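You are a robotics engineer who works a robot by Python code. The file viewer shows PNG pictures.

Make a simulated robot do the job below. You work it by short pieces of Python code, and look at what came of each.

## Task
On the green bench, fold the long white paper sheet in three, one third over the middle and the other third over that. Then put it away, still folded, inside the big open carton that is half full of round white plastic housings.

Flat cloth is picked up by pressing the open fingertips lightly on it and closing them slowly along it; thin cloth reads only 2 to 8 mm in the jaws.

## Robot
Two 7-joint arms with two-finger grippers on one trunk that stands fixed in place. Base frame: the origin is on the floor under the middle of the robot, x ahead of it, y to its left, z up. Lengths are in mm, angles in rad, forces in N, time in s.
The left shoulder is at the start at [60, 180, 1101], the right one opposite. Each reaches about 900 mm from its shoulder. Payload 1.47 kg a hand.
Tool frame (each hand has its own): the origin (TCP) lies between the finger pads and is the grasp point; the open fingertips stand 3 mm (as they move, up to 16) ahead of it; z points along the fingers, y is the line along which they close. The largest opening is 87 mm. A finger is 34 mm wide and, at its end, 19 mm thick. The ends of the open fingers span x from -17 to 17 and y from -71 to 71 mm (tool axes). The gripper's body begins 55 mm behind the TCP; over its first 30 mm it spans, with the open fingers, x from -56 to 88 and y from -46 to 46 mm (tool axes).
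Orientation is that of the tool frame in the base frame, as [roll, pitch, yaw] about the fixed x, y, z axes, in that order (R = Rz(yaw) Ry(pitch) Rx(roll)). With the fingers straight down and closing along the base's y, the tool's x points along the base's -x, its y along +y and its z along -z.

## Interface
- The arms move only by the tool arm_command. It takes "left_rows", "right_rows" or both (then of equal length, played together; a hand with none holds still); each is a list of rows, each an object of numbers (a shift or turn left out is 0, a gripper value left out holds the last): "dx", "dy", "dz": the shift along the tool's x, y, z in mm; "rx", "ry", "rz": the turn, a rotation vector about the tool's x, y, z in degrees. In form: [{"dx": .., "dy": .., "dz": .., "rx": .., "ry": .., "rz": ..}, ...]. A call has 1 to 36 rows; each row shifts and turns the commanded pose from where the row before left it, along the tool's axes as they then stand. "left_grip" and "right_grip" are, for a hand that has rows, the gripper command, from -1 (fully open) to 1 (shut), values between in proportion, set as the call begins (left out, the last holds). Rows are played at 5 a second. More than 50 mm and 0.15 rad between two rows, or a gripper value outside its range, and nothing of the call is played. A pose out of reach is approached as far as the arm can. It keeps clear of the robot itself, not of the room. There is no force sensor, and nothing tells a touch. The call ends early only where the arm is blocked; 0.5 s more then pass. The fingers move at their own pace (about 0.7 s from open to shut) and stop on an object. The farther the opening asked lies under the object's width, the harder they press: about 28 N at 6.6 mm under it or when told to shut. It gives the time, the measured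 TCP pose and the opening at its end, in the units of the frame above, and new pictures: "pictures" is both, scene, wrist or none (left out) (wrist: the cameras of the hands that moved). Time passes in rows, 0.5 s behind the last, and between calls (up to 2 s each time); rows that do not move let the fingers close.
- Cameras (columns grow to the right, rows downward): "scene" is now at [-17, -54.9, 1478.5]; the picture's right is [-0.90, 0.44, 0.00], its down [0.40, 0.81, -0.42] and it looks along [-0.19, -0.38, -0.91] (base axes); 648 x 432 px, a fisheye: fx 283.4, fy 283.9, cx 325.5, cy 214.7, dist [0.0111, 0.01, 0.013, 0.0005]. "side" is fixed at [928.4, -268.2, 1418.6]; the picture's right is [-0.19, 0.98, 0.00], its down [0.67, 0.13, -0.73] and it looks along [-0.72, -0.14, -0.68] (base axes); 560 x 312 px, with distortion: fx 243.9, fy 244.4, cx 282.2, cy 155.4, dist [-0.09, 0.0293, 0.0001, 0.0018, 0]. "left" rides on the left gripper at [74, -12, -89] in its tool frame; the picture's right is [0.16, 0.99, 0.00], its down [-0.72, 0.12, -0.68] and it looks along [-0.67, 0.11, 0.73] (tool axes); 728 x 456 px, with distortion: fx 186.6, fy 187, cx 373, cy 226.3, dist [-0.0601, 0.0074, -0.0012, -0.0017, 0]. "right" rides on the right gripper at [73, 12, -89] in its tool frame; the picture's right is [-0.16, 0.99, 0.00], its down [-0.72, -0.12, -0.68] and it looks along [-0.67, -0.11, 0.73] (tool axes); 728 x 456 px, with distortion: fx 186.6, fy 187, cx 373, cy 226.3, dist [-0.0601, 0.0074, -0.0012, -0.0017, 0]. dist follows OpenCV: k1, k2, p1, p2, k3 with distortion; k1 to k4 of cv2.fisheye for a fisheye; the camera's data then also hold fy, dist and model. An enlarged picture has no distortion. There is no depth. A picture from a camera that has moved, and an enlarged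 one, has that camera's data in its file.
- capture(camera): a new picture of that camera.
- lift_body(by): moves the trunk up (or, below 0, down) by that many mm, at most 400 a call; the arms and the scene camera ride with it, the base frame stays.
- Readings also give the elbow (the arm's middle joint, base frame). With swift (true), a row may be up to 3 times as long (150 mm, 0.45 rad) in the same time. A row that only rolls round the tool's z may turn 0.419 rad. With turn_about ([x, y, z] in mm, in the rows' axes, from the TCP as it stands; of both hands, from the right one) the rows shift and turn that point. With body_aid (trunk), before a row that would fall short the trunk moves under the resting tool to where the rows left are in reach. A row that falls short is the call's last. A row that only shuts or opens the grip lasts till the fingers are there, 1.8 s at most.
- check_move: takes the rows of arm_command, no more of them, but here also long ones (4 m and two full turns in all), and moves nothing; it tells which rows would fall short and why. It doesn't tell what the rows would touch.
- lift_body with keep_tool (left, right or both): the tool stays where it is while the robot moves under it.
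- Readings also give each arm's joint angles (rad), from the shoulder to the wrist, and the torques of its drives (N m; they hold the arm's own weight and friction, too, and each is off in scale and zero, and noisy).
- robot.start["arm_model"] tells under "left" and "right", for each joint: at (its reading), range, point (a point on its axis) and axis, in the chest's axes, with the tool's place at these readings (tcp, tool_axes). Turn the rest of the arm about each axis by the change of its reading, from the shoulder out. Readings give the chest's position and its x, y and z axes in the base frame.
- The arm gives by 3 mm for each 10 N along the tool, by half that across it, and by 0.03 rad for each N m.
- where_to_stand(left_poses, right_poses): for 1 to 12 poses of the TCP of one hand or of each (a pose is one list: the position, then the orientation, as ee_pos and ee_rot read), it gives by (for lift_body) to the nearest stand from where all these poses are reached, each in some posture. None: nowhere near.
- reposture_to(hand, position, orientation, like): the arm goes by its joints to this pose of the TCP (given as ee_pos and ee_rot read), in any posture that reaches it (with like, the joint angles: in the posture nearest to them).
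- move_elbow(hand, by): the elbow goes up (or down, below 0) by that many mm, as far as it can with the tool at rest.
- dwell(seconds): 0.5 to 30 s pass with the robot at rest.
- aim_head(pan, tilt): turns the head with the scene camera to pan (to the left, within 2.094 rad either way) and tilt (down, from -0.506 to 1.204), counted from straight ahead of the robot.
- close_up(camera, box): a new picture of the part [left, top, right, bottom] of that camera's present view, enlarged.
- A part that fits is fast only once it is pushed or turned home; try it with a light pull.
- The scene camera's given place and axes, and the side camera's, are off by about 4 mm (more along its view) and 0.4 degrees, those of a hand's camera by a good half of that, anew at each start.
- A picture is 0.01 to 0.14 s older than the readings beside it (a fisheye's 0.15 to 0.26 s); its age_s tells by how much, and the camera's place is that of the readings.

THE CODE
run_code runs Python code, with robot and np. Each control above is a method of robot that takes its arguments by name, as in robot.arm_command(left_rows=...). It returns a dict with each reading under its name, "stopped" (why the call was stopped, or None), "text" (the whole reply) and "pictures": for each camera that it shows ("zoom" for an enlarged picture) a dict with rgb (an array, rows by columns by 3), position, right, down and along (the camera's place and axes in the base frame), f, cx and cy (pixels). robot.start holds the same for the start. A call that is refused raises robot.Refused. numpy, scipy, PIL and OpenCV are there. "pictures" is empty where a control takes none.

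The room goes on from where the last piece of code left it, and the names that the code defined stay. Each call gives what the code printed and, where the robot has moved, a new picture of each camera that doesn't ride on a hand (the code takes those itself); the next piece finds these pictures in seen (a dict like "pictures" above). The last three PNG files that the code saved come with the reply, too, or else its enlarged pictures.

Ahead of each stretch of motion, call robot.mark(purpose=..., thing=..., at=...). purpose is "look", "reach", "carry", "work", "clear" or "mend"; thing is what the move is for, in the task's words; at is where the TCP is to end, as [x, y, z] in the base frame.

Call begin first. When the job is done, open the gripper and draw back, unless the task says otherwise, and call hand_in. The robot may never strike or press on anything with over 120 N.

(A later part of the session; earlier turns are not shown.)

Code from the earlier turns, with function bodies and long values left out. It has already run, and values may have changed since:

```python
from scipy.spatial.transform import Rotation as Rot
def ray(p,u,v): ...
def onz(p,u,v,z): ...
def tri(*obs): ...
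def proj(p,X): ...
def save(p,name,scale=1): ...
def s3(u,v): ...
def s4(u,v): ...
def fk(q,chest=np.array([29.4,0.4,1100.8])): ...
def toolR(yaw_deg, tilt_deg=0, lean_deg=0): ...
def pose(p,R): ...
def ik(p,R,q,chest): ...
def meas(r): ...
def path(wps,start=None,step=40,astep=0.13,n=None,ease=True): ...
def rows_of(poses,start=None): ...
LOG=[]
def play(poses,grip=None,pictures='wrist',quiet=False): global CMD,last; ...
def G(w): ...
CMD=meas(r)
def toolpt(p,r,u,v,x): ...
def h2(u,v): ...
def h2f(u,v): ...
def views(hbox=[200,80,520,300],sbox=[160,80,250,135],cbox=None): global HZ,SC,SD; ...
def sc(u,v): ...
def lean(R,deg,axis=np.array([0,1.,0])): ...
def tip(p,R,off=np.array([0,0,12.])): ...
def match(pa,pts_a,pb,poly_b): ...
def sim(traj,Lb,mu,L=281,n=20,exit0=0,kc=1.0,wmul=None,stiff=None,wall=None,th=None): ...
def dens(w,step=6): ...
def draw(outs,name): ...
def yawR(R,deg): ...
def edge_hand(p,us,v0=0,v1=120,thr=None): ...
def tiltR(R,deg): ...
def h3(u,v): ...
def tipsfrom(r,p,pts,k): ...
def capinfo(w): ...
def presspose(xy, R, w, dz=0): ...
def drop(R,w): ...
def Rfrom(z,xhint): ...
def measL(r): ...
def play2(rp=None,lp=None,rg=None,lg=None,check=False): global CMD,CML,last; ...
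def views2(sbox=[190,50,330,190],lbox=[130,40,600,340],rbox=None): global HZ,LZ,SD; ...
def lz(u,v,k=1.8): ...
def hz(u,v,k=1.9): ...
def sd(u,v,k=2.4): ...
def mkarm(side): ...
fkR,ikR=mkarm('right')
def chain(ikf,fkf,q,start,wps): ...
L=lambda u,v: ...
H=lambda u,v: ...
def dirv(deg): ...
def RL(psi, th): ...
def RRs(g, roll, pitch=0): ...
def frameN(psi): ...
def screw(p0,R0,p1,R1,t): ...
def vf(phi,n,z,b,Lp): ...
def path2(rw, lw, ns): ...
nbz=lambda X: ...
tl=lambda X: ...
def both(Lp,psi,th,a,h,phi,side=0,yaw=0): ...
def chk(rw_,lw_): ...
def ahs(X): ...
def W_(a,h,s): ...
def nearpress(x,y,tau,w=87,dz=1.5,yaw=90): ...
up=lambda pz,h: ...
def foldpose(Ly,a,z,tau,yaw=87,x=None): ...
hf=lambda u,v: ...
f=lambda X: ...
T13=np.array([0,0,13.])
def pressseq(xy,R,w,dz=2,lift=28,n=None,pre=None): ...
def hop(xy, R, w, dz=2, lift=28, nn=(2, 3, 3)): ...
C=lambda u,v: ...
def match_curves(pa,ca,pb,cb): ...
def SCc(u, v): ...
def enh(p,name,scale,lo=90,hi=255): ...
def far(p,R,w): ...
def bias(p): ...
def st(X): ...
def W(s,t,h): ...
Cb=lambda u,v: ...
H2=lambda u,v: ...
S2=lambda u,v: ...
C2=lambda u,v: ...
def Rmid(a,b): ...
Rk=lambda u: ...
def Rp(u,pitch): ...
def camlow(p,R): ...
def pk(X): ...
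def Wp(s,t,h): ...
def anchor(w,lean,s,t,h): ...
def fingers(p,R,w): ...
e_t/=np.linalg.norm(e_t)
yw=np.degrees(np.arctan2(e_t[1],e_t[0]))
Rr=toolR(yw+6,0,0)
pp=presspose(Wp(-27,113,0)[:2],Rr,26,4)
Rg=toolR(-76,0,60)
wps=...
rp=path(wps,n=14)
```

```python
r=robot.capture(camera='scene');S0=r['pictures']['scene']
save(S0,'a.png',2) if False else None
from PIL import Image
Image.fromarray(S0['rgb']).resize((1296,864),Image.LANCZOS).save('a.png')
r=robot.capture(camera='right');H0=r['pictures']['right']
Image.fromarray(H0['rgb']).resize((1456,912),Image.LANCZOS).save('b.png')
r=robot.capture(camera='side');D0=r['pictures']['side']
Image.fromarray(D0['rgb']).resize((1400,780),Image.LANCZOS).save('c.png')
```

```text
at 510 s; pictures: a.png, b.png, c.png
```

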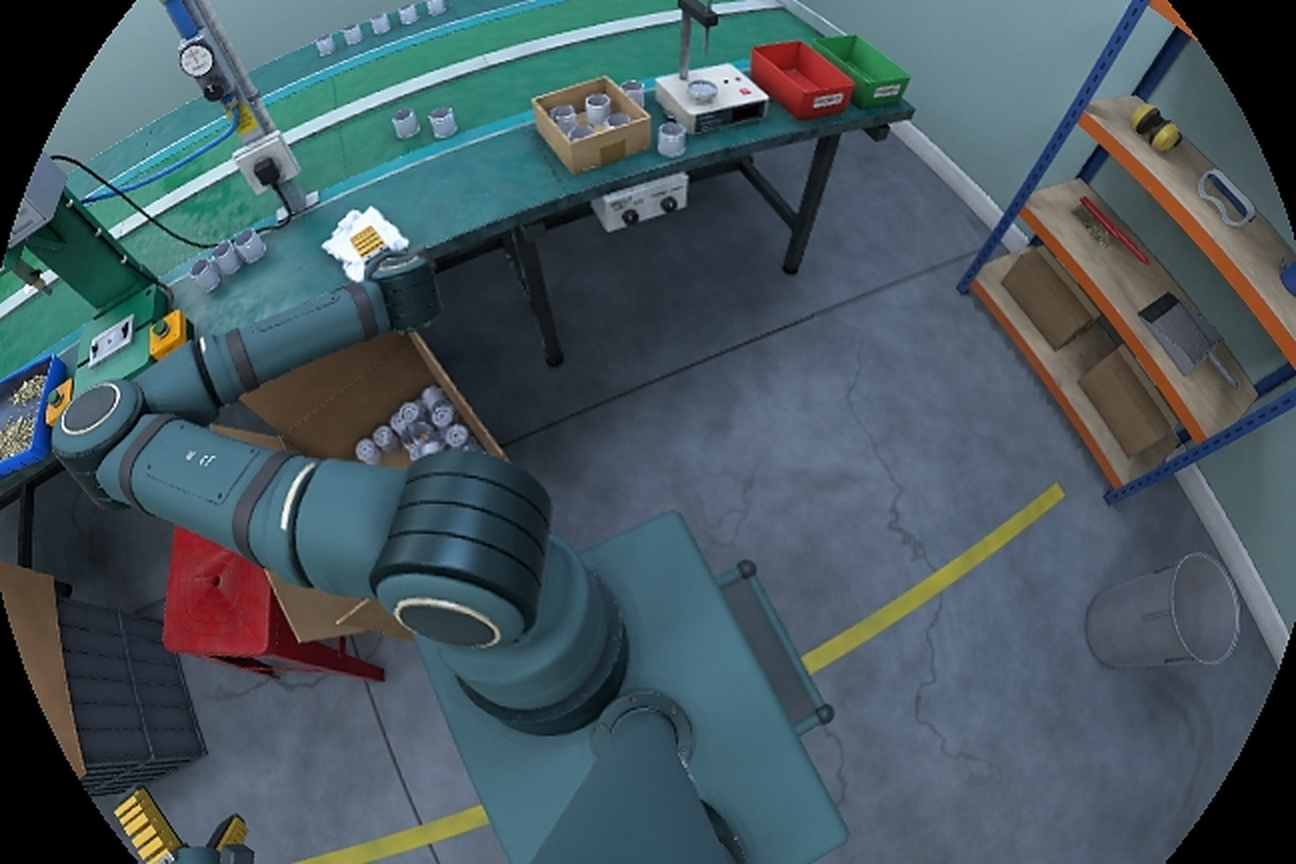

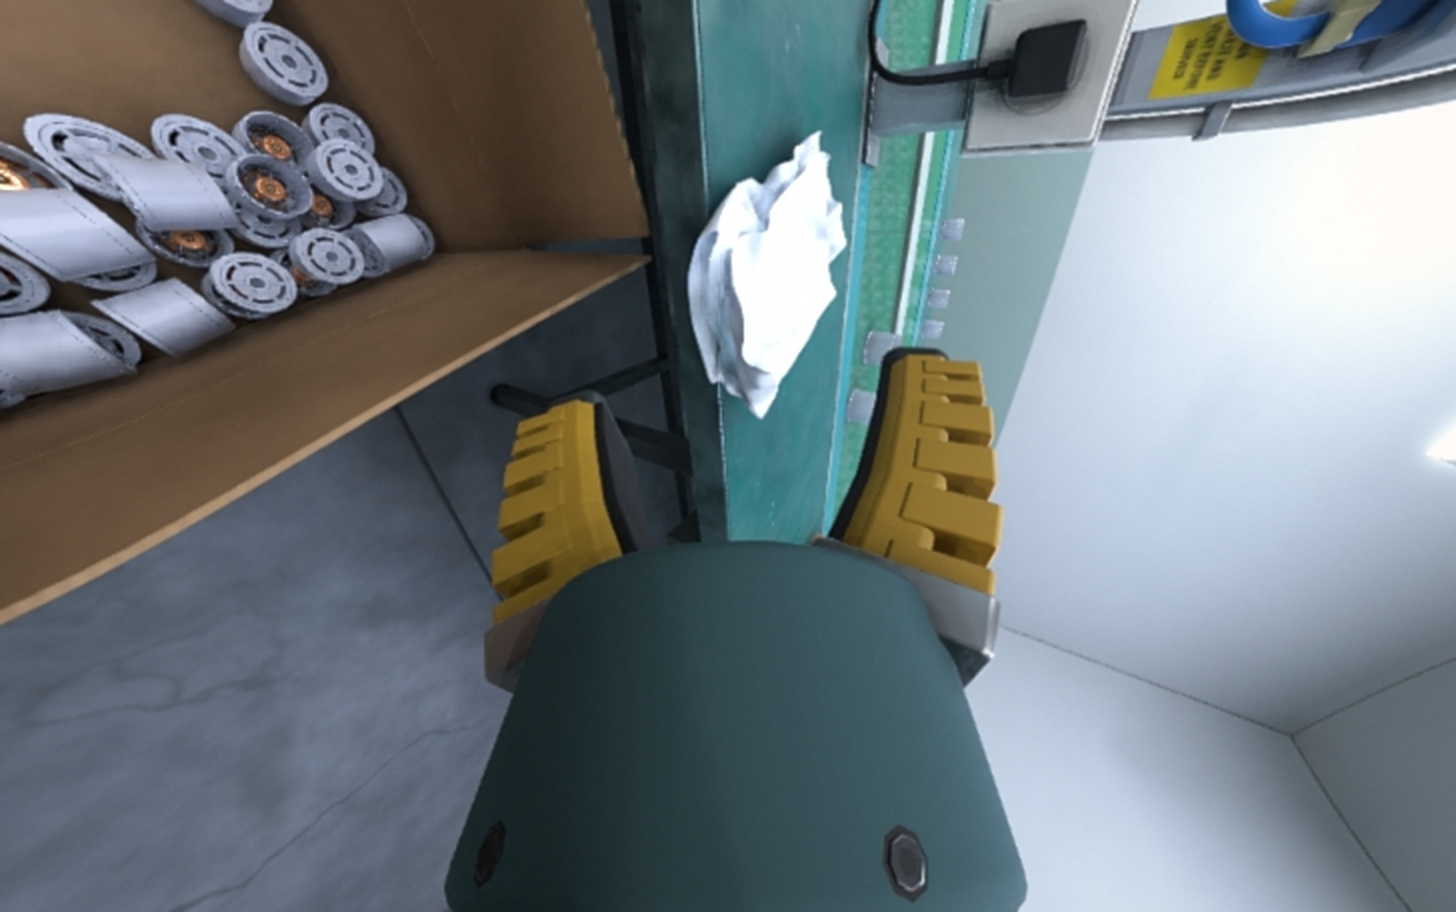

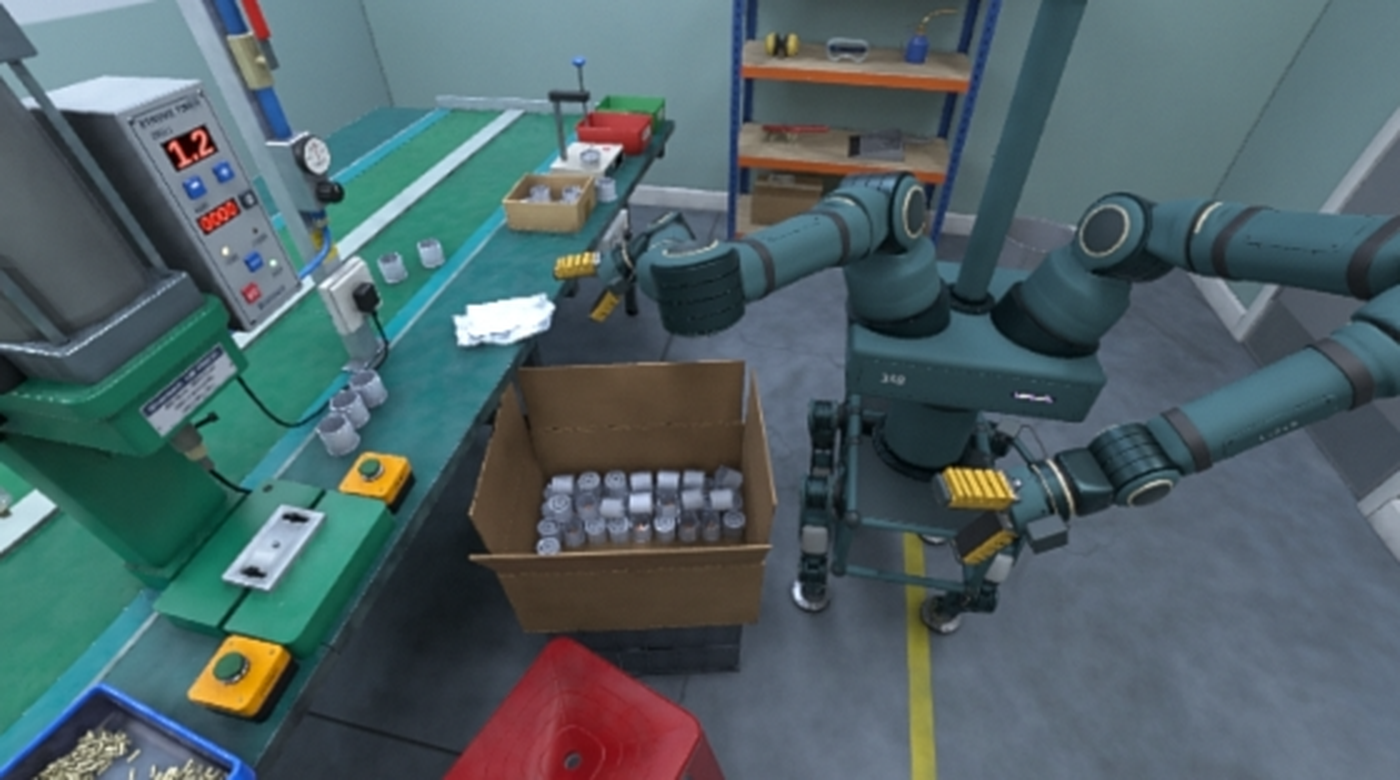

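```python
r=robot.capture(camera='left');L0=r['pictures']['left'];save(L0,'a.png',2)
DZ=robot.close_up(camera='side',box=[170,130,330,270])['pictures']['zoom'];save(DZ,'b.png',2)
print(DZ['rgb'].shape)
LC=robot.close_up(camera='left',box=[340,0,728,260])['pictures']['zoom'];save(LC,'c.png',1.5)
print(LC['rgb'].shape)
```

```text
(312, 560, 3)
(453, 728, 3)
at 510 s; pictures: a.png, b.png, c.png
```

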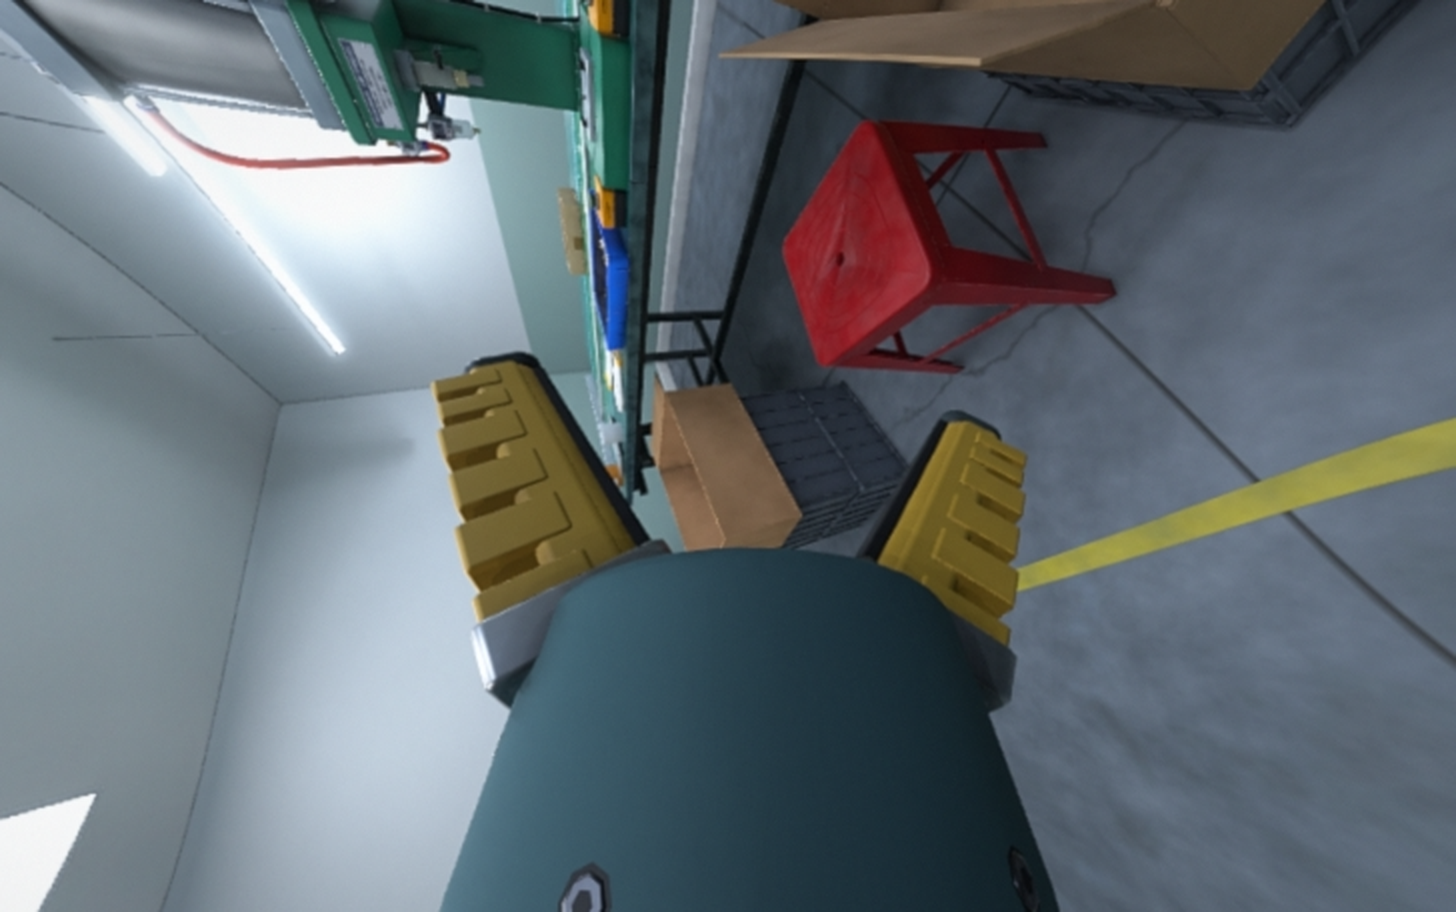

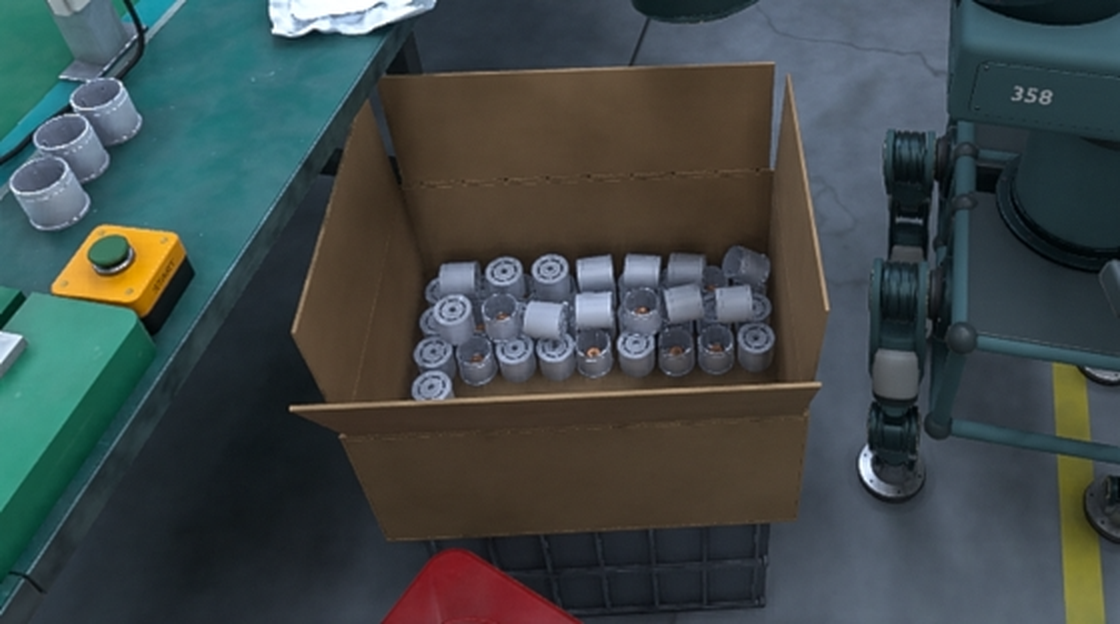

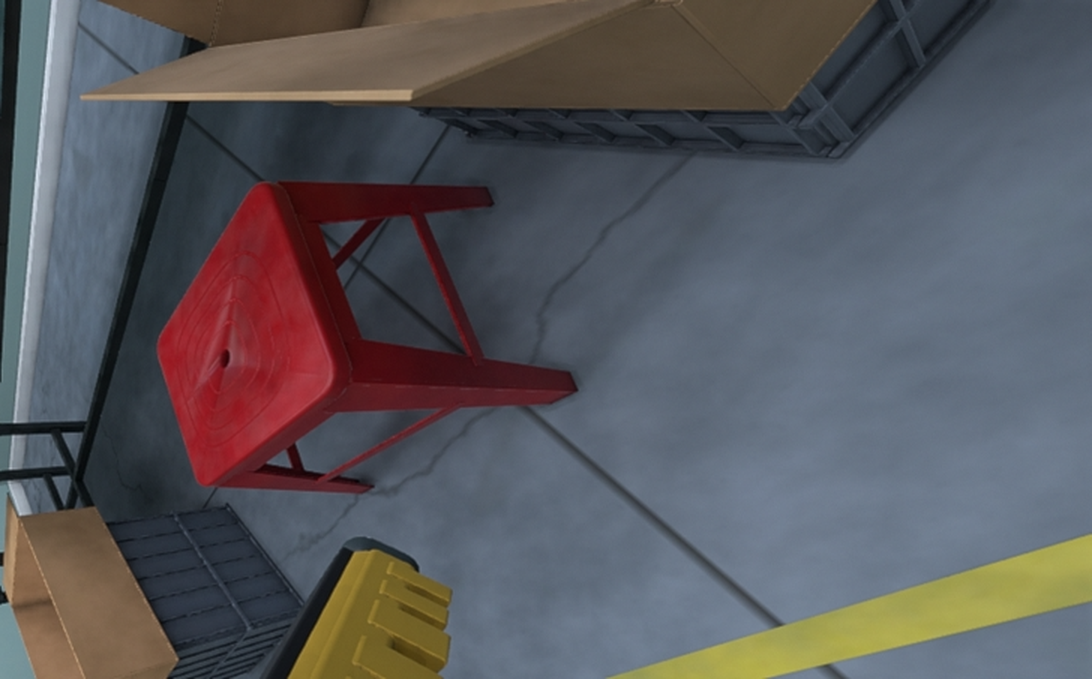

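```python
print('+x flap far',tri((DZ,290/2,408/2),(LC,81/1.5,97/1.5)))
print('+x flap near',tri((DZ,821/2,383/2),(LC,412/1.5,97/1.5)))
print('rim +x+y',tri((DZ,808/2,414/2),(LC,676/1.5,3/1.5)))
print('bottom +x+y',tri((DZ,797/2,520/2),(LC,781/1.5,110/1.5)))
for z in (640,655,665):
    print(z,'+y flap',onz(DZ,828/2,309/2,z).round(),onz(DZ,790/2,76/2,z).round(),'-x flap',onz(DZ,774/2,63/2,z).round(),onz(DZ,380/2,77/2,z).round(),'-y flap',onz(DZ,293/2,333/2,z).round())
for nm,(u,v) in dict(h1=(434,350),h2=(476,349),h3=(515,348),h4=(556,348),h5=(595,347),h6=(636,347),h7=(676,343),h8=(716,341),h9=(756,338),h0=(432,385)).items():
    print(nm,[onz(DZ,u/2,v/2,z).round() for z in (305,315)])
for nm,(u,v) in dict(b2=(479,384),b3=(517,381),b4=(558,379),b5=(596,377),b6=(637,377),b7=(677,375),b8=(716,373),b9=(755,371)).items():
    print(nm,[onz(DZ,u/2,v/2,z).round() for z in (265,)])
```

```text
+x flap far (array([ 528.6, -695.9,  652.1]), [3.6, 3.6])
+x flap near (array([ 422.1, -268.5,  649.9]), [2.4, 2.4])
rim +x+y (array([ 360.3, -276.9,  498. ]), [2.2, 2.2])
bottom +x+y (array([ 362.6, -276.8,  285.7]), [4.8, 4.8])
640 +y flap [ 340. -270.  640.] [  26. -346.  640.] -x flap [   7. -367.  640.] [ 115. -801.  640.] -y flap [ 456. -733.  640.]
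655 +y flap [ 351. -269.  655.] [  43. -344.  655.] -x flap [  24. -365.  655.] [ 131. -791.  655.] -y flap [ 465. -724.  655.]
665 +y flap [ 359. -269.  665.] [  55. -343.  665.] -x flap [  36. -364.  665.] [ 142. -784.  665.] -y flap [ 471. -718.  665.]
h1 [array([ 243., -748.,  305.]), array([ 249., -744.,  315.])]
h2 [array([ 231., -697.,  305.]), array([ 238., -693.,  315.])]
h3 [array([ 221., -649.,  305.]), array([ 227., -646.,  315.])]
h4 [array([ 211., -599.,  305.]), array([ 217., -596.,  315.])]
h5 [array([ 200., -551.,  305.]), array([ 207., -549.,  315.])]
h6 [array([ 191., -501.,  305.]), array([ 197., -498.,  315.])]
h7 [array([ 175., -453.,  305.]), array([ 182., -451.,  315.])]
h8 [array([ 163., -404.,  305.]), array([ 170., -402.,  315.])]
h9 [array([ 149., -355.,  305.]), array([ 156., -354.,  315.])]
h0 [array([ 291., -731.,  305.]), array([ 297., -727.,  315.])]
b2 [array([ 255., -690.,  265.])]
b3 [array([ 242., -645.,  265.])]
b4 [array([ 230., -595.,  265.])]
b5 [array([ 218., -548.,  265.])]
b6 [array([ 208., -497.,  265.])]
b7 [array([ 195., -448.,  265.])]
b8 [array([ 183., -400.,  265.])]
b9 [array([ 171., -351.,  265.])]
at 510 s; pictures: none, as the robot has not moved
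```

```python
HC=robot.close_up(camera='right',box=[0,0,240,150])['pictures']['zoom'];save(HC,'a.png',1.5)
DH=robot.close_up(camera='side',box=[205,180,305,230])['pictures']['zoom'];save(DH,'b.png',2.4)
DB=robot.close_up(camera='side',box=[110,135,180,190])['pictures']['zoom'];save(DB,'c.png',2)
print('h0',tri((DZ,432/2,385/2),(H0,288/2,62/2)))
print('h1',tri((DZ,434/2,350/2),(H0,340/2,126/2)))
print('h3',tri((DZ,515/2,348/2),(H0,200/2,148/2)))
print('h4',tri((DZ,556/2,348/2),(H0,90/2,152/2)))
```

```text
h0 (array([ 301.9, -726.6,  324.1]), [3.0, 3.0])
h1 (array([ 258.9, -740.8,  331.5]), [4.0, 4.0])
h3 (array([ 233.2, -646. ,  323.8]), [3.2, 3.2])
h4 (array([ 222.8, -596.2,  322.1]), [2.6, 2.6])
at 510 s; pictures: a.png, b.png, c.png
```

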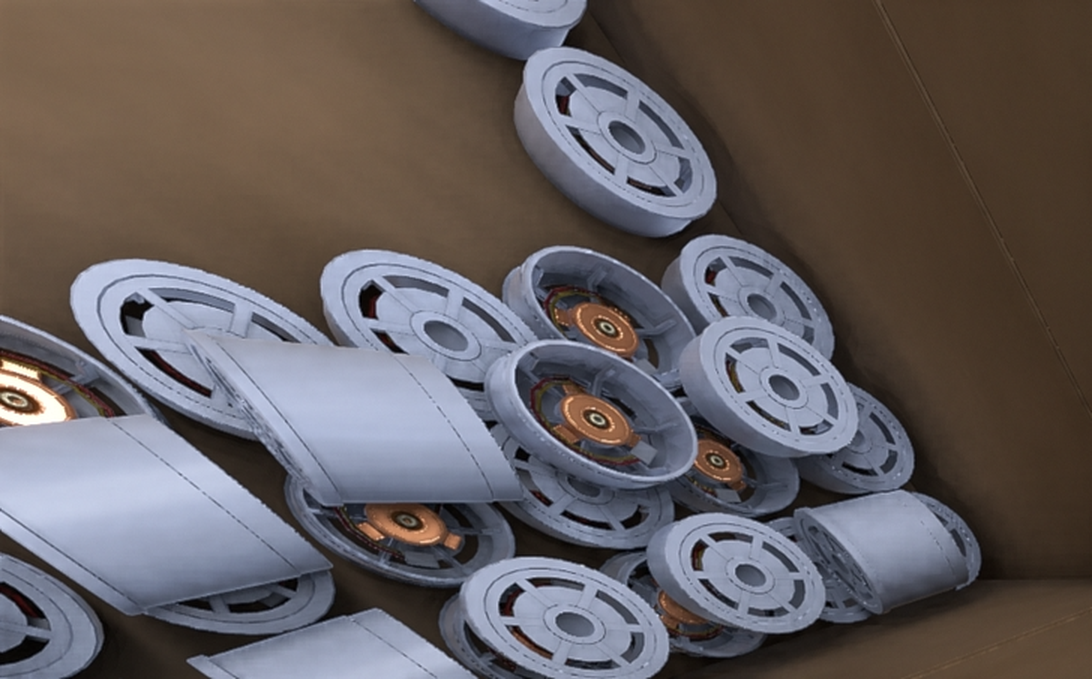

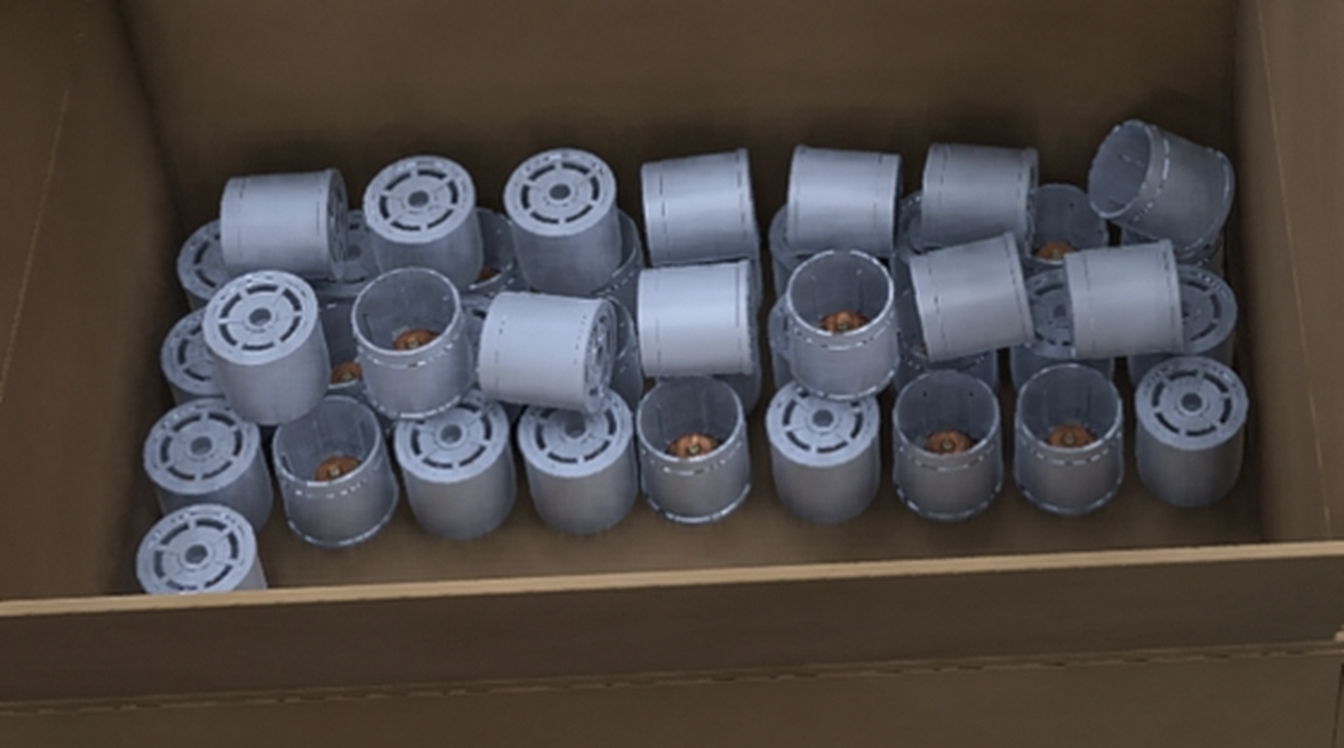

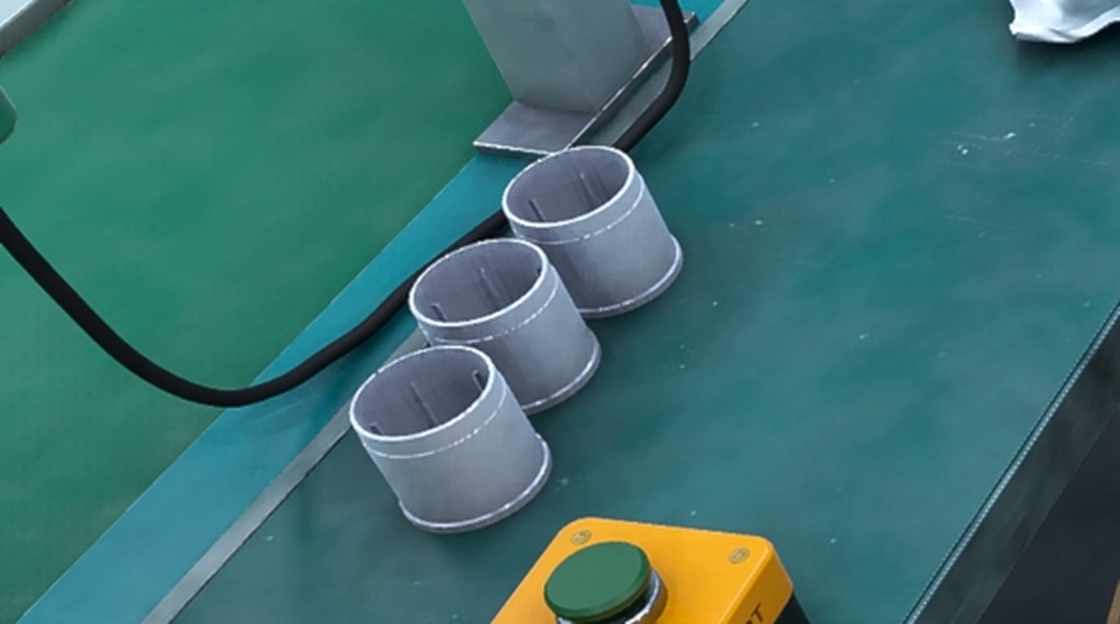

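```python
C0=np.array([358,-278,0.]);c_a=np.array([0.971,0.238,0]);c_l=np.array([0.238,-0.971,0])
def Cw(a,l,z): return C0+a*c_a+l*c_l+[0,0,z]
def ck(X):
    X=np.atleast_2d(X)-C0;return np.stack([X@c_a,X@c_l,X[:,2]],1).round().squeeze()
for c,r in LOG:
    if r['right_ee_pos'][2]<700: print(r['t'],r['right_ee_pos'],r['right_ee_rot'],r['right_joint angles'],r['right_elbow'],ck(r['right_elbow']))
def sim(poses,q):
    q=np.array(q,float)
    for p,R in poses:
        q,e=ikR(p,R,q);P=fkR(q)[2];el=P[3];wr=p-192*R[:,2]
        s=''
        if wr[2]<660<el[2]:
            f=wr+(el-wr)*(660-wr[2])/(el[2]-wr[2]);s='fore@660 '+str(ck(f))
        print('tip',ck(p+13*R[:,2]),'e%.1f'%e,q.round(2),'el',ck(el),'wr',ck(wr),s)
    return q
g=tip([118,-745,773],Rg,T13)
q=sim([g],last['right_joint angles'])
wps=[tip([125,-725,835],toolR(-76,0,55),T13),tip(Cw(-220,330,830),toolR(-74,0,35),T13),tip(Cw(-140,270,740),toolR(-72,0,25),T13),tip(Cw(-125,265,520),toolR(-70,0,25),T13),tip(Cw(-116,255,380),toolR(-70,0,40),T13),tip(Cw(-114,255,310),toolR(-70,0,50),T13)]
ps=path(wps,start=g)
sim(ps,q)
print(robot.check_move(right_rows=rows_of([g]+ps))['text'])
```

```text
117.6 [212.5, -466.5, 541.0] [2.832, -0.138, 1.437] [1.721, 1.052, 0.435, 2.07, 0.265, -0.213, -0.145] [28.4, -545.5, 1030.3] [-384.  181. 1030.]
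119.9 [236.8, -463.9, 366.0] [2.845, -0.153, 1.457] [1.583, 1.51, 0.34, 1.513, 0.213, -0.105, -0.164] [68.1, -520.2, 863.7] [-339.  166.  864.]
120.8 [238.7, -463.7, 364.3] [2.845, -0.153, 1.457] [1.581, 1.511, 0.34, 1.511, 0.213, -0.105, -0.162] [65.6, -520.0, 866.1] [-342.  165.  866.]
122.6 [252.9, -500.0, 475.1] [2.967, -0.11, 1.431] [1.358, 1.157, 0.164, 1.768, 0.403, -0.089, -0.033] [141.3, -536.8, 992.8] [-272.  200.  993.]
tip [-344.  396.  773.] e0.0 [ 0.57  1.19 -1.36  2.1   2.84  1.2  -0.41] el [ -66.  136. 1048.] wr [-345.  219.  876.] 
tip [-342.  392.  799.] e0.0 [ 0.53  1.13 -1.42  2.14  2.75  1.17 -0.38] el [ -63.  129. 1074.] wr [-343.  217.  906.] 
tip [-334.  381.  834.] e0.0 [ 0.44  1.05 -1.52  2.19  2.59  1.13 -0.34] el [ -56.  111. 1112.] wr [-335.  212.  950.] 
tip [-312.  367.  834.] e0.0 [ 0.35  1.02 -1.56  2.21  2.45  1.04 -0.27] el [ -43.   93. 1132.] wr [-314.  211.  967.] 
tip [-269.  351.  832.] e0.0 [ 0.21  0.99 -1.59  2.22  2.29  0.91 -0.16] el [ -24.   60. 1155.] wr [-272.  211.  982.] 
tip [-227.  334.  830.] e0.0 [ 0.08  0.96 -1.6   2.22  2.1   0.79  0.  ] el [ -12.   29. 1177.] wr [-231.  212.  995.] 
tip [-196.  314.  821.] e0.0 [-0.    0.96 -1.59  2.23  2.02  0.73  0.09] el [  -2.    8. 1185.] wr [-201.  204.  994.] 
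tip [-167.  291.  794.] e0.0 [-0.04  1.   -1.52  2.25  2.04  0.7   0.13] el [  13.   -6. 1176.] wr [-173.  190.  972.] 
tip [-146.  274.  759.] e0.0 [-0.04  1.06 -1.43  2.25  2.07  0.68  0.16] el [  26.  -10. 1157.] wr [-152.  182.  942.] 
tip [-138.  269.  726.] e0.0 [ 0.    1.12 -1.36  2.22  2.13  0.7   0.16] el [  34.   -3. 1131.] wr [-144.  183.  912.] 
tip [-134.  268.  690.] e0.0 [ 0.05  1.21 -1.3   2.18  2.24  0.73  0.13] el [  45.    3. 1094.] wr [-141.  182.  875.] 
tip [-131.  267.  650.] e0.0 [ 0.1   1.31 -1.25  2.13  2.34  0.75  0.11] el [  51.    7. 1055.] wr [-139.  181.  835.] 
tip [-129.  267.  608.] e0.0 [ 0.14  1.41 -1.19  2.06  2.43  0.76  0.09] el [  54.   10. 1014.] wr [-137.  181.  794.] 
tip [-127.  266.  565.] e0.0 [ 0.18  1.5  -1.15  1.98  2.51  0.75  0.09] el [ 53.  11. 976.] wr [-136.  180.  751.] 
tip [-125.  265.  524.] e0.0 [ 0.22  1.59 -1.11  1.89  2.58  0.74  0.08] el [ 48.  11. 940.] wr [-135.  179.  710.] 
tip [-123.  263.  485.] e0.0 [ 0.22  1.73 -1.1   1.82  2.77  0.73  0.05] el [ 46.  -8. 894.] wr [-133.  165.  665.] 
tip [-120.  259.  446.] e7.9 [ 0.14  2.04 -1.27  1.72  2.84  0.74  0.37] el [ 33. -77. 809.] wr [-132.  149.  618.] fore@660 [-96.  99. 660.]
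tip [-117.  256.  407.] e35.8 [ 0.2   2.04 -1.23  1.58  2.84  0.61  0.35] el [ 24. -64. 803.] wr [-131.  133.  571.] fore@660 [-71.  57. 660.]
tip [-116.  255.  368.] e65.1 [ 0.27  2.04 -1.2   1.42  2.84  0.48  0.31] el [ 11. -46. 794.] wr [-130.  119.  521.] fore@660 [-59.  36. 660.]
tip [-114.  255.  329.] e99.0 [ 0.37  2.04 -1.18  1.25  2.84  0.36  0.26] el [ -9. -23. 784.] wr [-131.  105.  469.] fore@660 [-57.  27. 660.]
tip [-114.  255.  310.] e116.1 [ 0.43  2.04 -1.16  1.15  2.84  0.3   0.22] el [-22. -11. 778.] wr [-131.   99.  442.] fore@660 [-60.  28. 660.]
right hand would fall short: row 18, 19, 20, 21 (row 18: joint 2, 5 at its end (1 is at the shoulder); short by 41.0 mm and 0.087 rad; another posture of the arm reaches the last pose; with body_aid the robot looks for a place from which the rows are in reach)
at 510 s; pictures: scene, side
```

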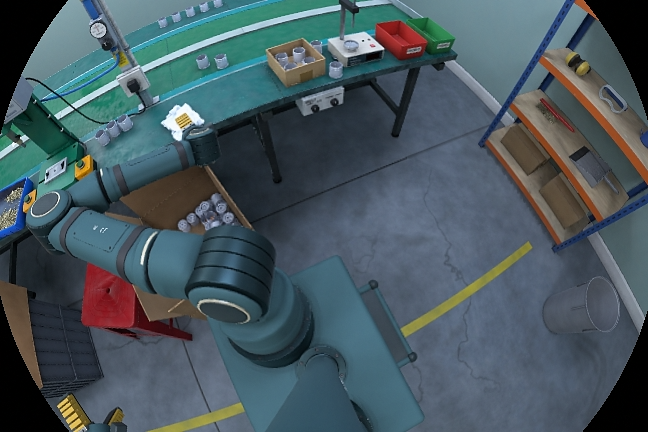

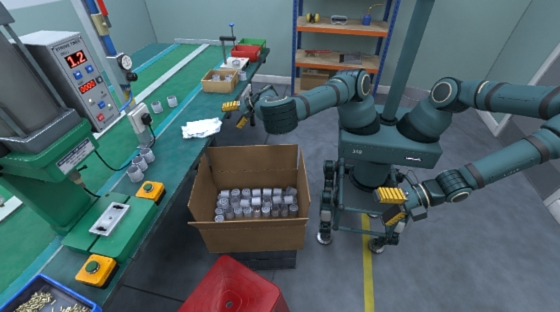

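```python
import inspect
cl=inspect.getclosurevars(fkR)
print(cl.nonlocals.keys())
RN=inspect.getclosurevars(ikR).nonlocals['RN'];print(RN)
P=fkR(np.array(last['right_joint angles']))[2];print(P.round())
from scipy.optimize import least_squares
def ik_sw(p,R,q,j3):
    def f(x):
        a,b,_=fkR(x);return np.r_[a-p,300*Rot.from_matrix(b@R.T).as_rotvec(),300*(x[2]-j3)]
    s=least_squares(f,np.clip(q,RN[:,0]+.03,RN[:,1]-.03),bounds=(RN[:,0]+.02,RN[:,1]-.02));return s.x,np.linalg.norm(s.fun)
def show(p,R,q,e):
    el=fkR(q)[2][3];wr=p-192*R[:,2];f=wr+(el-wr)*(660-wr[2])/(el[2]-wr[2])
    print('  e%.0f'%e,q.round(2),'el',ck(el),'wr',ck(wr),'f660',ck(f))
for yaw,tl,a,l in ((-70,50,-114,255),(-60,45,-110,255),(-45,40,-115,240),(14,35,-150,200)):
    p,R=tip(Cw(a,l,310),toolR(yaw,0,tl),T13);print(yaw,tl)
    for j3 in (0.6,0.3,0,-0.3,-0.6,-0.9):
        for q0 in ([1.2,1.5,j3,1.2,2.5,0.9,-0.4],[1.2,1.5,j3,1.2,-0.5,-0.9,2.5]):
            q,e=ik_sw(p,R,np.array(q0),j3)
            if e<3: show(p,R,q,e)
```

```text
dict_keys(['A', 'AX_', 'PT_', 'q0_'])
[[-2.25147  2.25147]
 [-1.46608  2.05949]
 [-2.56563  2.56563]
 [ 0.03491  2.56563]
 [-2.86234  2.86234]
 [-2.00713  2.00713]
 [-3.00197  3.00197]]
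[[  60. -122.  845.]
 [  60. -179. 1001.]
 [ 154. -233. 1014.]
 [ 357. -390. 1031.]
 [ 268. -449.  991.]
 [  57. -498.  920.]
 [  71. -557.  885.]]
-70 50
  e0 [ 1.54  1.95  0.6   1.12 -0.23 -0.99  0.87] el [-296.   85.  737.] wr [-131.   99.  442.] f660 [-253.   88.  660.]
  e0 [ 1.34  1.85  0.3   1.12 -0.02 -1.02  1.14] el [-241.  109.  761.] wr [-131.   99.  442.] f660 [-206.  106.  660.]
  e0 [ 1.12  1.82  0.    1.12  0.18 -1.01  1.41] el [-180.  109.  776.] wr [-131.   99.  442.] f660 [-163.  105.  660.]
  e0 [ 0.91  1.85 -0.3   1.12  0.38 -0.94  1.67] el [-121.   86.  780.] wr [-131.   99.  442.] f660 [-125.   91.  660.]
  e0 [ 0.7   1.95 -0.6   1.12  0.57 -0.84  1.94] el [-74.  43. 771.] wr [-131.   99.  442.] f660 [-93.  62. 660.]
-60 45
  e2 [ 1.59  1.9   0.6   1.17  2.84  0.82 -2.37] el [-316.   94.  749.] wr [-150.  116.  455.] f660 [-266.  100.  660.]
  e0 [ 1.59  1.89  0.6   1.17 -0.29 -0.82  0.77] el [-315.   95.  750.] wr [-150.  116.  455.] f660 [-265.  101.  660.]
  e0 [ 1.38  1.8   0.3   1.17 -0.15 -0.87  1.08] el [-259.  121.  775.] wr [-150.  116.  455.] f660 [-220.  119.  660.]
  e0 [ 1.17  1.76  0.    1.17 -0.   -0.89  1.38] el [-195.  124.  790.] wr [-150.  116.  455.] f660 [-178.  121.  660.]
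  e0 [ 0.95  1.8  -0.3   1.17  0.14 -0.88  1.68] el [-133.  103.  793.] wr [-150.  116.  455.] f660 [-140.  108.  660.]
  e0 [ 0.74  1.89 -0.6   1.17  0.28 -0.83  1.99] el [-82.  61. 782.] wr [-150.  116.  455.] f660 [-108.   82.  660.]
-45 40
  e0 [ 1.67  1.85  0.6   1.23  2.74  0.61 -2.52] el [-345.  100.  763.] wr [-183.  127.  467.] f660 [-289.  109.  660.]
  e0 [ 1.67  1.84  0.6   1.23 -0.4  -0.61  0.63] el [-345.  100.  763.] wr [-183.  127.  467.] f660 [-289.  109.  660.]
  e0 [ 1.46  1.74  0.3   1.23  2.77  0.7  -2.14] el [-287.  131.  789.] wr [-183.  127.  467.] f660 [-246.  129.  660.]
  e0 [ 1.46  1.74  0.3   1.23 -0.37 -0.7   1.01] el [-287.  131.  789.] wr [-183.  127.  467.] f660 [-245.  129.  660.]
  e1 [ 1.24  1.71  0.    1.23  2.84  0.78 -1.8 ] el [-221.  138.  803.] wr [-183.  127.  467.] f660 [-205.  133.  660.]
  e0 [ 1.24  1.71  0.    1.23 -0.29 -0.78  1.34] el [-221.  138.  803.] wr [-183.  127.  467.] f660 [-205.  133.  660.]
  e0 [ 1.01  1.74 -0.3   1.23 -0.19 -0.84  1.66] el [-154.  121.  804.] wr [-183.  127.  467.] f660 [-167.  124.  660.]
  e0 [ 0.8   1.85 -0.6   1.23 -0.07 -0.87  1.99] el [-97.  81. 791.] wr [-183.  127.  467.] f660 [-132.  100.  660.]
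  e0 [ 0.61  2.01 -0.9   1.23  0.06 -0.87  2.33] el [-60.  22. 764.] wr [-183.  127.  467.] f660 [-103.   59.  660.]
14 35
  e0 [ 1.76  1.78  0.6   1.08  0.1   0.28 -0.76] el [-377.  106.  784.] wr [-267.  200.  478.] f660 [-333.  144.  660.]
  e0 [ 1.59  1.69  0.3   1.08  0.94  0.38 -1.31] el [-334.  133.  803.] wr [-267.  200.  478.] f660 [-305.  163.  660.]
  e0 [ 1.59  1.69  0.3   1.08 -2.2  -0.38  1.84] el [-334.  133.  803.] wr [-267.  200.  478.] f660 [-305.  163.  660.]
  e0 [ 1.41  1.67 -0.    1.08  1.4   0.56 -1.47] el [-282.  146.  812.] wr [-267.  200.  478.] f660 [-275.  171.  660.]
  e0 [ 1.41  1.67 -0.    1.08 -1.74 -0.56  1.67] el [-282.  146.  812.] wr [-267.  200.  478.] f660 [-275.  171.  660.]
  e0 [ 1.23  1.69 -0.3   1.08  1.71  0.76 -1.48] el [-228.  142.  809.] wr [-267.  200.  478.] f660 [-246.  169.  660.]
  e0 [ 1.23  1.69 -0.3   1.08 -1.43 -0.76  1.66] el [-228.  142.  809.] wr [-267.  200.  478.] f660 [-246.  168.  660.]
  e0 [ 1.06  1.78 -0.6   1.08  1.99  0.95 -1.41] el [-178.  123.  795.] wr [-267.  200.  478.] f660 [-216.  156.  660.]
  e0 [ 1.06  1.78 -0.6   1.08 -1.16 -0.95  1.74] el [-178.  123.  795.] wr [-267.  200.  478.] f660 [-216.  156.  660.]
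  e0 [ 0.91  1.91 -0.9   1.08  2.25  1.13 -1.28] el [-140.   88.  771.] wr [-267.  200.  478.] f660 [-188.  131.  660.]
  e0 [ 0.91  1.91 -0.9   1.08 -0.89 -1.13  1.86] el [-140.   88.  770.] wr [-267.  200.  478.] f660 [-188.  130.  660.]
at 510 s; pictures: none, as the robot has not moved
```

```python
qg=sim([g],last['right_joint angles'])
up=tip([135,-715,850],toolR(-76,0,55),T13)
ql=sim(path([up],start=g),qg)
def jsim(q0,q1):
    for u in np.linspace(0,1,11):
        q=q0+(q1-q0)*u;p,R,P=fkR(q)
        far=[p+R@np.array([x,0,140.]) for x in (-45,62)]
        print('%.1f'%u,'tip',(p+13*R[:,2]).round(),'z_t',R[:,2].round(2),'y_t',R[:,1].round(2),'far',[f.round() for f in far],'el',P[3].round())
for tl,z in ((30,830),):
    ab=tip(Cw(-140,260,z),toolR(-70,0,tl),T13)
    for j3 in (0,-0.3):
        q1,e=ik_sw(*ab,np.array([1.2,.9,0,2.1,.2,-.5,1.4]),j3);print(e,q1.round(2))
        jsim(ql,q1)
```

```text
tip [-344.  396.  773.] e0.0 [ 0.57  1.19 -1.36  2.1   2.84  1.2  -0.41] el [ -66.  136. 1048.] wr [-345.  219.  876.] 
tip [-340.  392.  786.] e0.0 [ 0.54  1.16 -1.39  2.13  2.8   1.18 -0.4 ] el [ -62.  131. 1062.] wr [-341.  216.  891.] 
tip [-332.  384.  811.] e0.0 [ 0.47  1.1  -1.45  2.18  2.7   1.15 -0.37] el [ -54.  118. 1090.] wr [-333.  211.  922.] 
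tip [-324.  375.  837.] e0.0 [ 0.4   1.04 -1.53  2.22  2.6   1.12 -0.35] el [ -48.  103. 1117.] wr [-325.  206.  952.] 
tip [-321.  371.  850.] e0.0 [ 0.36  1.02 -1.56  2.23  2.55  1.1  -0.33] el [ -46.   95. 1131.] wr [-321.  203.  968.] 
3.927762594948883e-13 [ 0.96  0.17  0.    2.34  1.02 -0.34  0.68]
0.0 tip [ 135. -715.  850.] z_t [ 0.2  -0.79 -0.57] y_t [ 0.14 -0.56  0.82] far [array([ 117., -827.,  777.]), array([ 220., -801.,  777.])] el [ 336. -381. 1131.]
0.1 tip [ 123. -678.  786.] z_t [ 0.15 -0.65 -0.75] y_t [ 0.03 -0.75  0.66] far [array([  98., -766.,  687.]), array([ 204., -753.,  697.])] el [ 315. -398. 1147.]
0.2 tip [ 125. -635.  739.] z_t [ 0.13 -0.48 -0.87] y_t [-0.04 -0.88  0.48] far [array([  97., -698.,  623.]), array([ 203., -694.,  637.])] el [ 292. -411. 1164.]
0.3 tip [ 135. -594.  710.] z_t [ 0.12 -0.32 -0.94] y_t [-0.07 -0.95  0.31] far [array([ 107., -633.,  584.]), array([ 213., -636.,  599.])] el [ 269. -420. 1181.]
0.4 tip [ 151. -559.  696.] z_t [ 0.12 -0.18 -0.98] y_t [-0.06 -0.98  0.18] far [array([ 121., -580.,  566.]), array([ 227., -584.,  580.])] el [ 245. -426. 1198.]
0.5 tip [ 168. -534.  695.] z_t [ 0.11 -0.1  -0.99] y_t [-0.02 -1.    0.1 ] far [array([ 137., -546.,  564.]), array([ 243., -547.,  576.])] el [ 222. -427. 1216.]
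0.6 tip [ 187. -520.  704.] z_t [ 0.09 -0.07 -0.99] y_t [ 0.04 -1.    0.07] far [array([ 153., -531.,  574.]), array([ 260., -526.,  583.])] el [ 198. -425. 1234.]
0.7 tip [ 206. -519.  721.] z_t [ 0.08 -0.1  -0.99] y_t [ 0.12 -0.99  0.11] far [array([ 172., -537.,  592.]), array([ 277., -524.,  599.])] el [ 176. -418. 1253.]
0.8 tip [ 228. -528.  747.] z_t [ 0.08 -0.18 -0.98] y_t [ 0.19 -0.96  0.19] far [array([ 195., -561.,  620.]), array([ 299., -539.,  625.])] el [ 154. -408. 1271.]
0.9 tip [ 254. -545.  782.] z_t [ 0.11 -0.31 -0.94] y_t [ 0.25 -0.91  0.33] far [array([ 225., -597.,  662.]), array([ 328., -568.,  664.])] el [ 134. -394. 1288.]
1.0 tip [ 284. -564.  830.] z_t [ 0.17 -0.47 -0.87] y_t [ 0.3  -0.81  0.5 ] far [array([ 263., -639.,  720.]), array([ 364., -602.,  720.])] el [ 116. -375. 1305.]
4.4067877223051837e-13 [ 0.68  0.17 -0.3   2.34  0.95 -0.3   0.77]
0.0 tip [ 135. -715.  850.] z_t [ 0.2  -0.79 -0.57] y_t [ 0.14 -0.56  0.82] far [array([ 117., -827.,  777.]), array([ 220., -801.,  777.])] el [ 336. -381. 1131.]
0.1 tip [ 130. -681.  796.] z_t [ 0.16 -0.66 -0.74] y_t [ 0.04 -0.74  0.67] far [array([ 106., -771.,  698.]), array([ 211., -756.,  708.])] el [ 318. -391. 1150.]
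0.2 tip [ 134. -642.  756.] z_t [ 0.14 -0.5  -0.85] y_t [-0.02 -0.86  0.5 ] far [array([ 107., -709.,  642.]), array([ 213., -703.,  655.])] el [ 300. -399. 1169.]
0.3 tip [ 144. -604.  730.] z_t [ 0.13 -0.35 -0.93] y_t [-0.04 -0.94  0.35] far [array([ 115., -649.,  606.]), array([ 221., -649.,  620.])] el [ 280. -404. 1188.]
0.4 tip [ 157. -571.  717.] z_t [ 0.11 -0.23 -0.97] y_t [-0.03 -0.97  0.23] far [array([ 126., -600.,  589.]), array([ 232., -601.,  601.])] el [ 259. -407. 1207.]
0.5 tip [ 171. -547.  715.] z_t [ 0.09 -0.15 -0.99] y_t [ 0.   -0.99  0.15] far [array([ 137., -566.,  586.]), array([ 244., -564.,  595.])] el [ 238. -407. 1225.]
0.6 tip [ 187. -533.  721.] z_t [ 0.06 -0.11 -0.99] y_t [ 0.06 -0.99  0.12] far [array([ 150., -550.,  593.]), array([ 257., -543.,  599.])] el [ 217. -404. 1243.]
0.7 tip [ 205. -529.  735.] z_t [ 0.05 -0.14 -0.99] y_t [ 0.13 -0.98  0.14] far [array([ 166., -553.,  608.]), array([ 272., -538.,  611.])] el [ 195. -399. 1261.]
0.8 tip [ 226. -535.  757.] z_t [ 0.06 -0.21 -0.97] y_t [ 0.2  -0.95  0.22] far [array([ 189., -572.,  632.]), array([ 294., -550.,  634.])] el [ 173. -391. 1277.]
0.9 tip [ 252. -548.  788.] z_t [ 0.1  -0.33 -0.94] y_t [ 0.26 -0.9   0.34] far [array([ 221., -603.,  668.]), array([ 324., -573.,  669.])] el [ 151. -380. 1293.]
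1.0 tip [ 284. -564.  830.] z_t [ 0.17 -0.47 -0.87] y_t [ 0.3  -0.81  0.5 ] far [array([ 263., -639.,  720.]), array([ 364., -602.,  720.])] el [ 130. -366. 1308.]
at 510 s; pictures: none, as the robot has not moved
```

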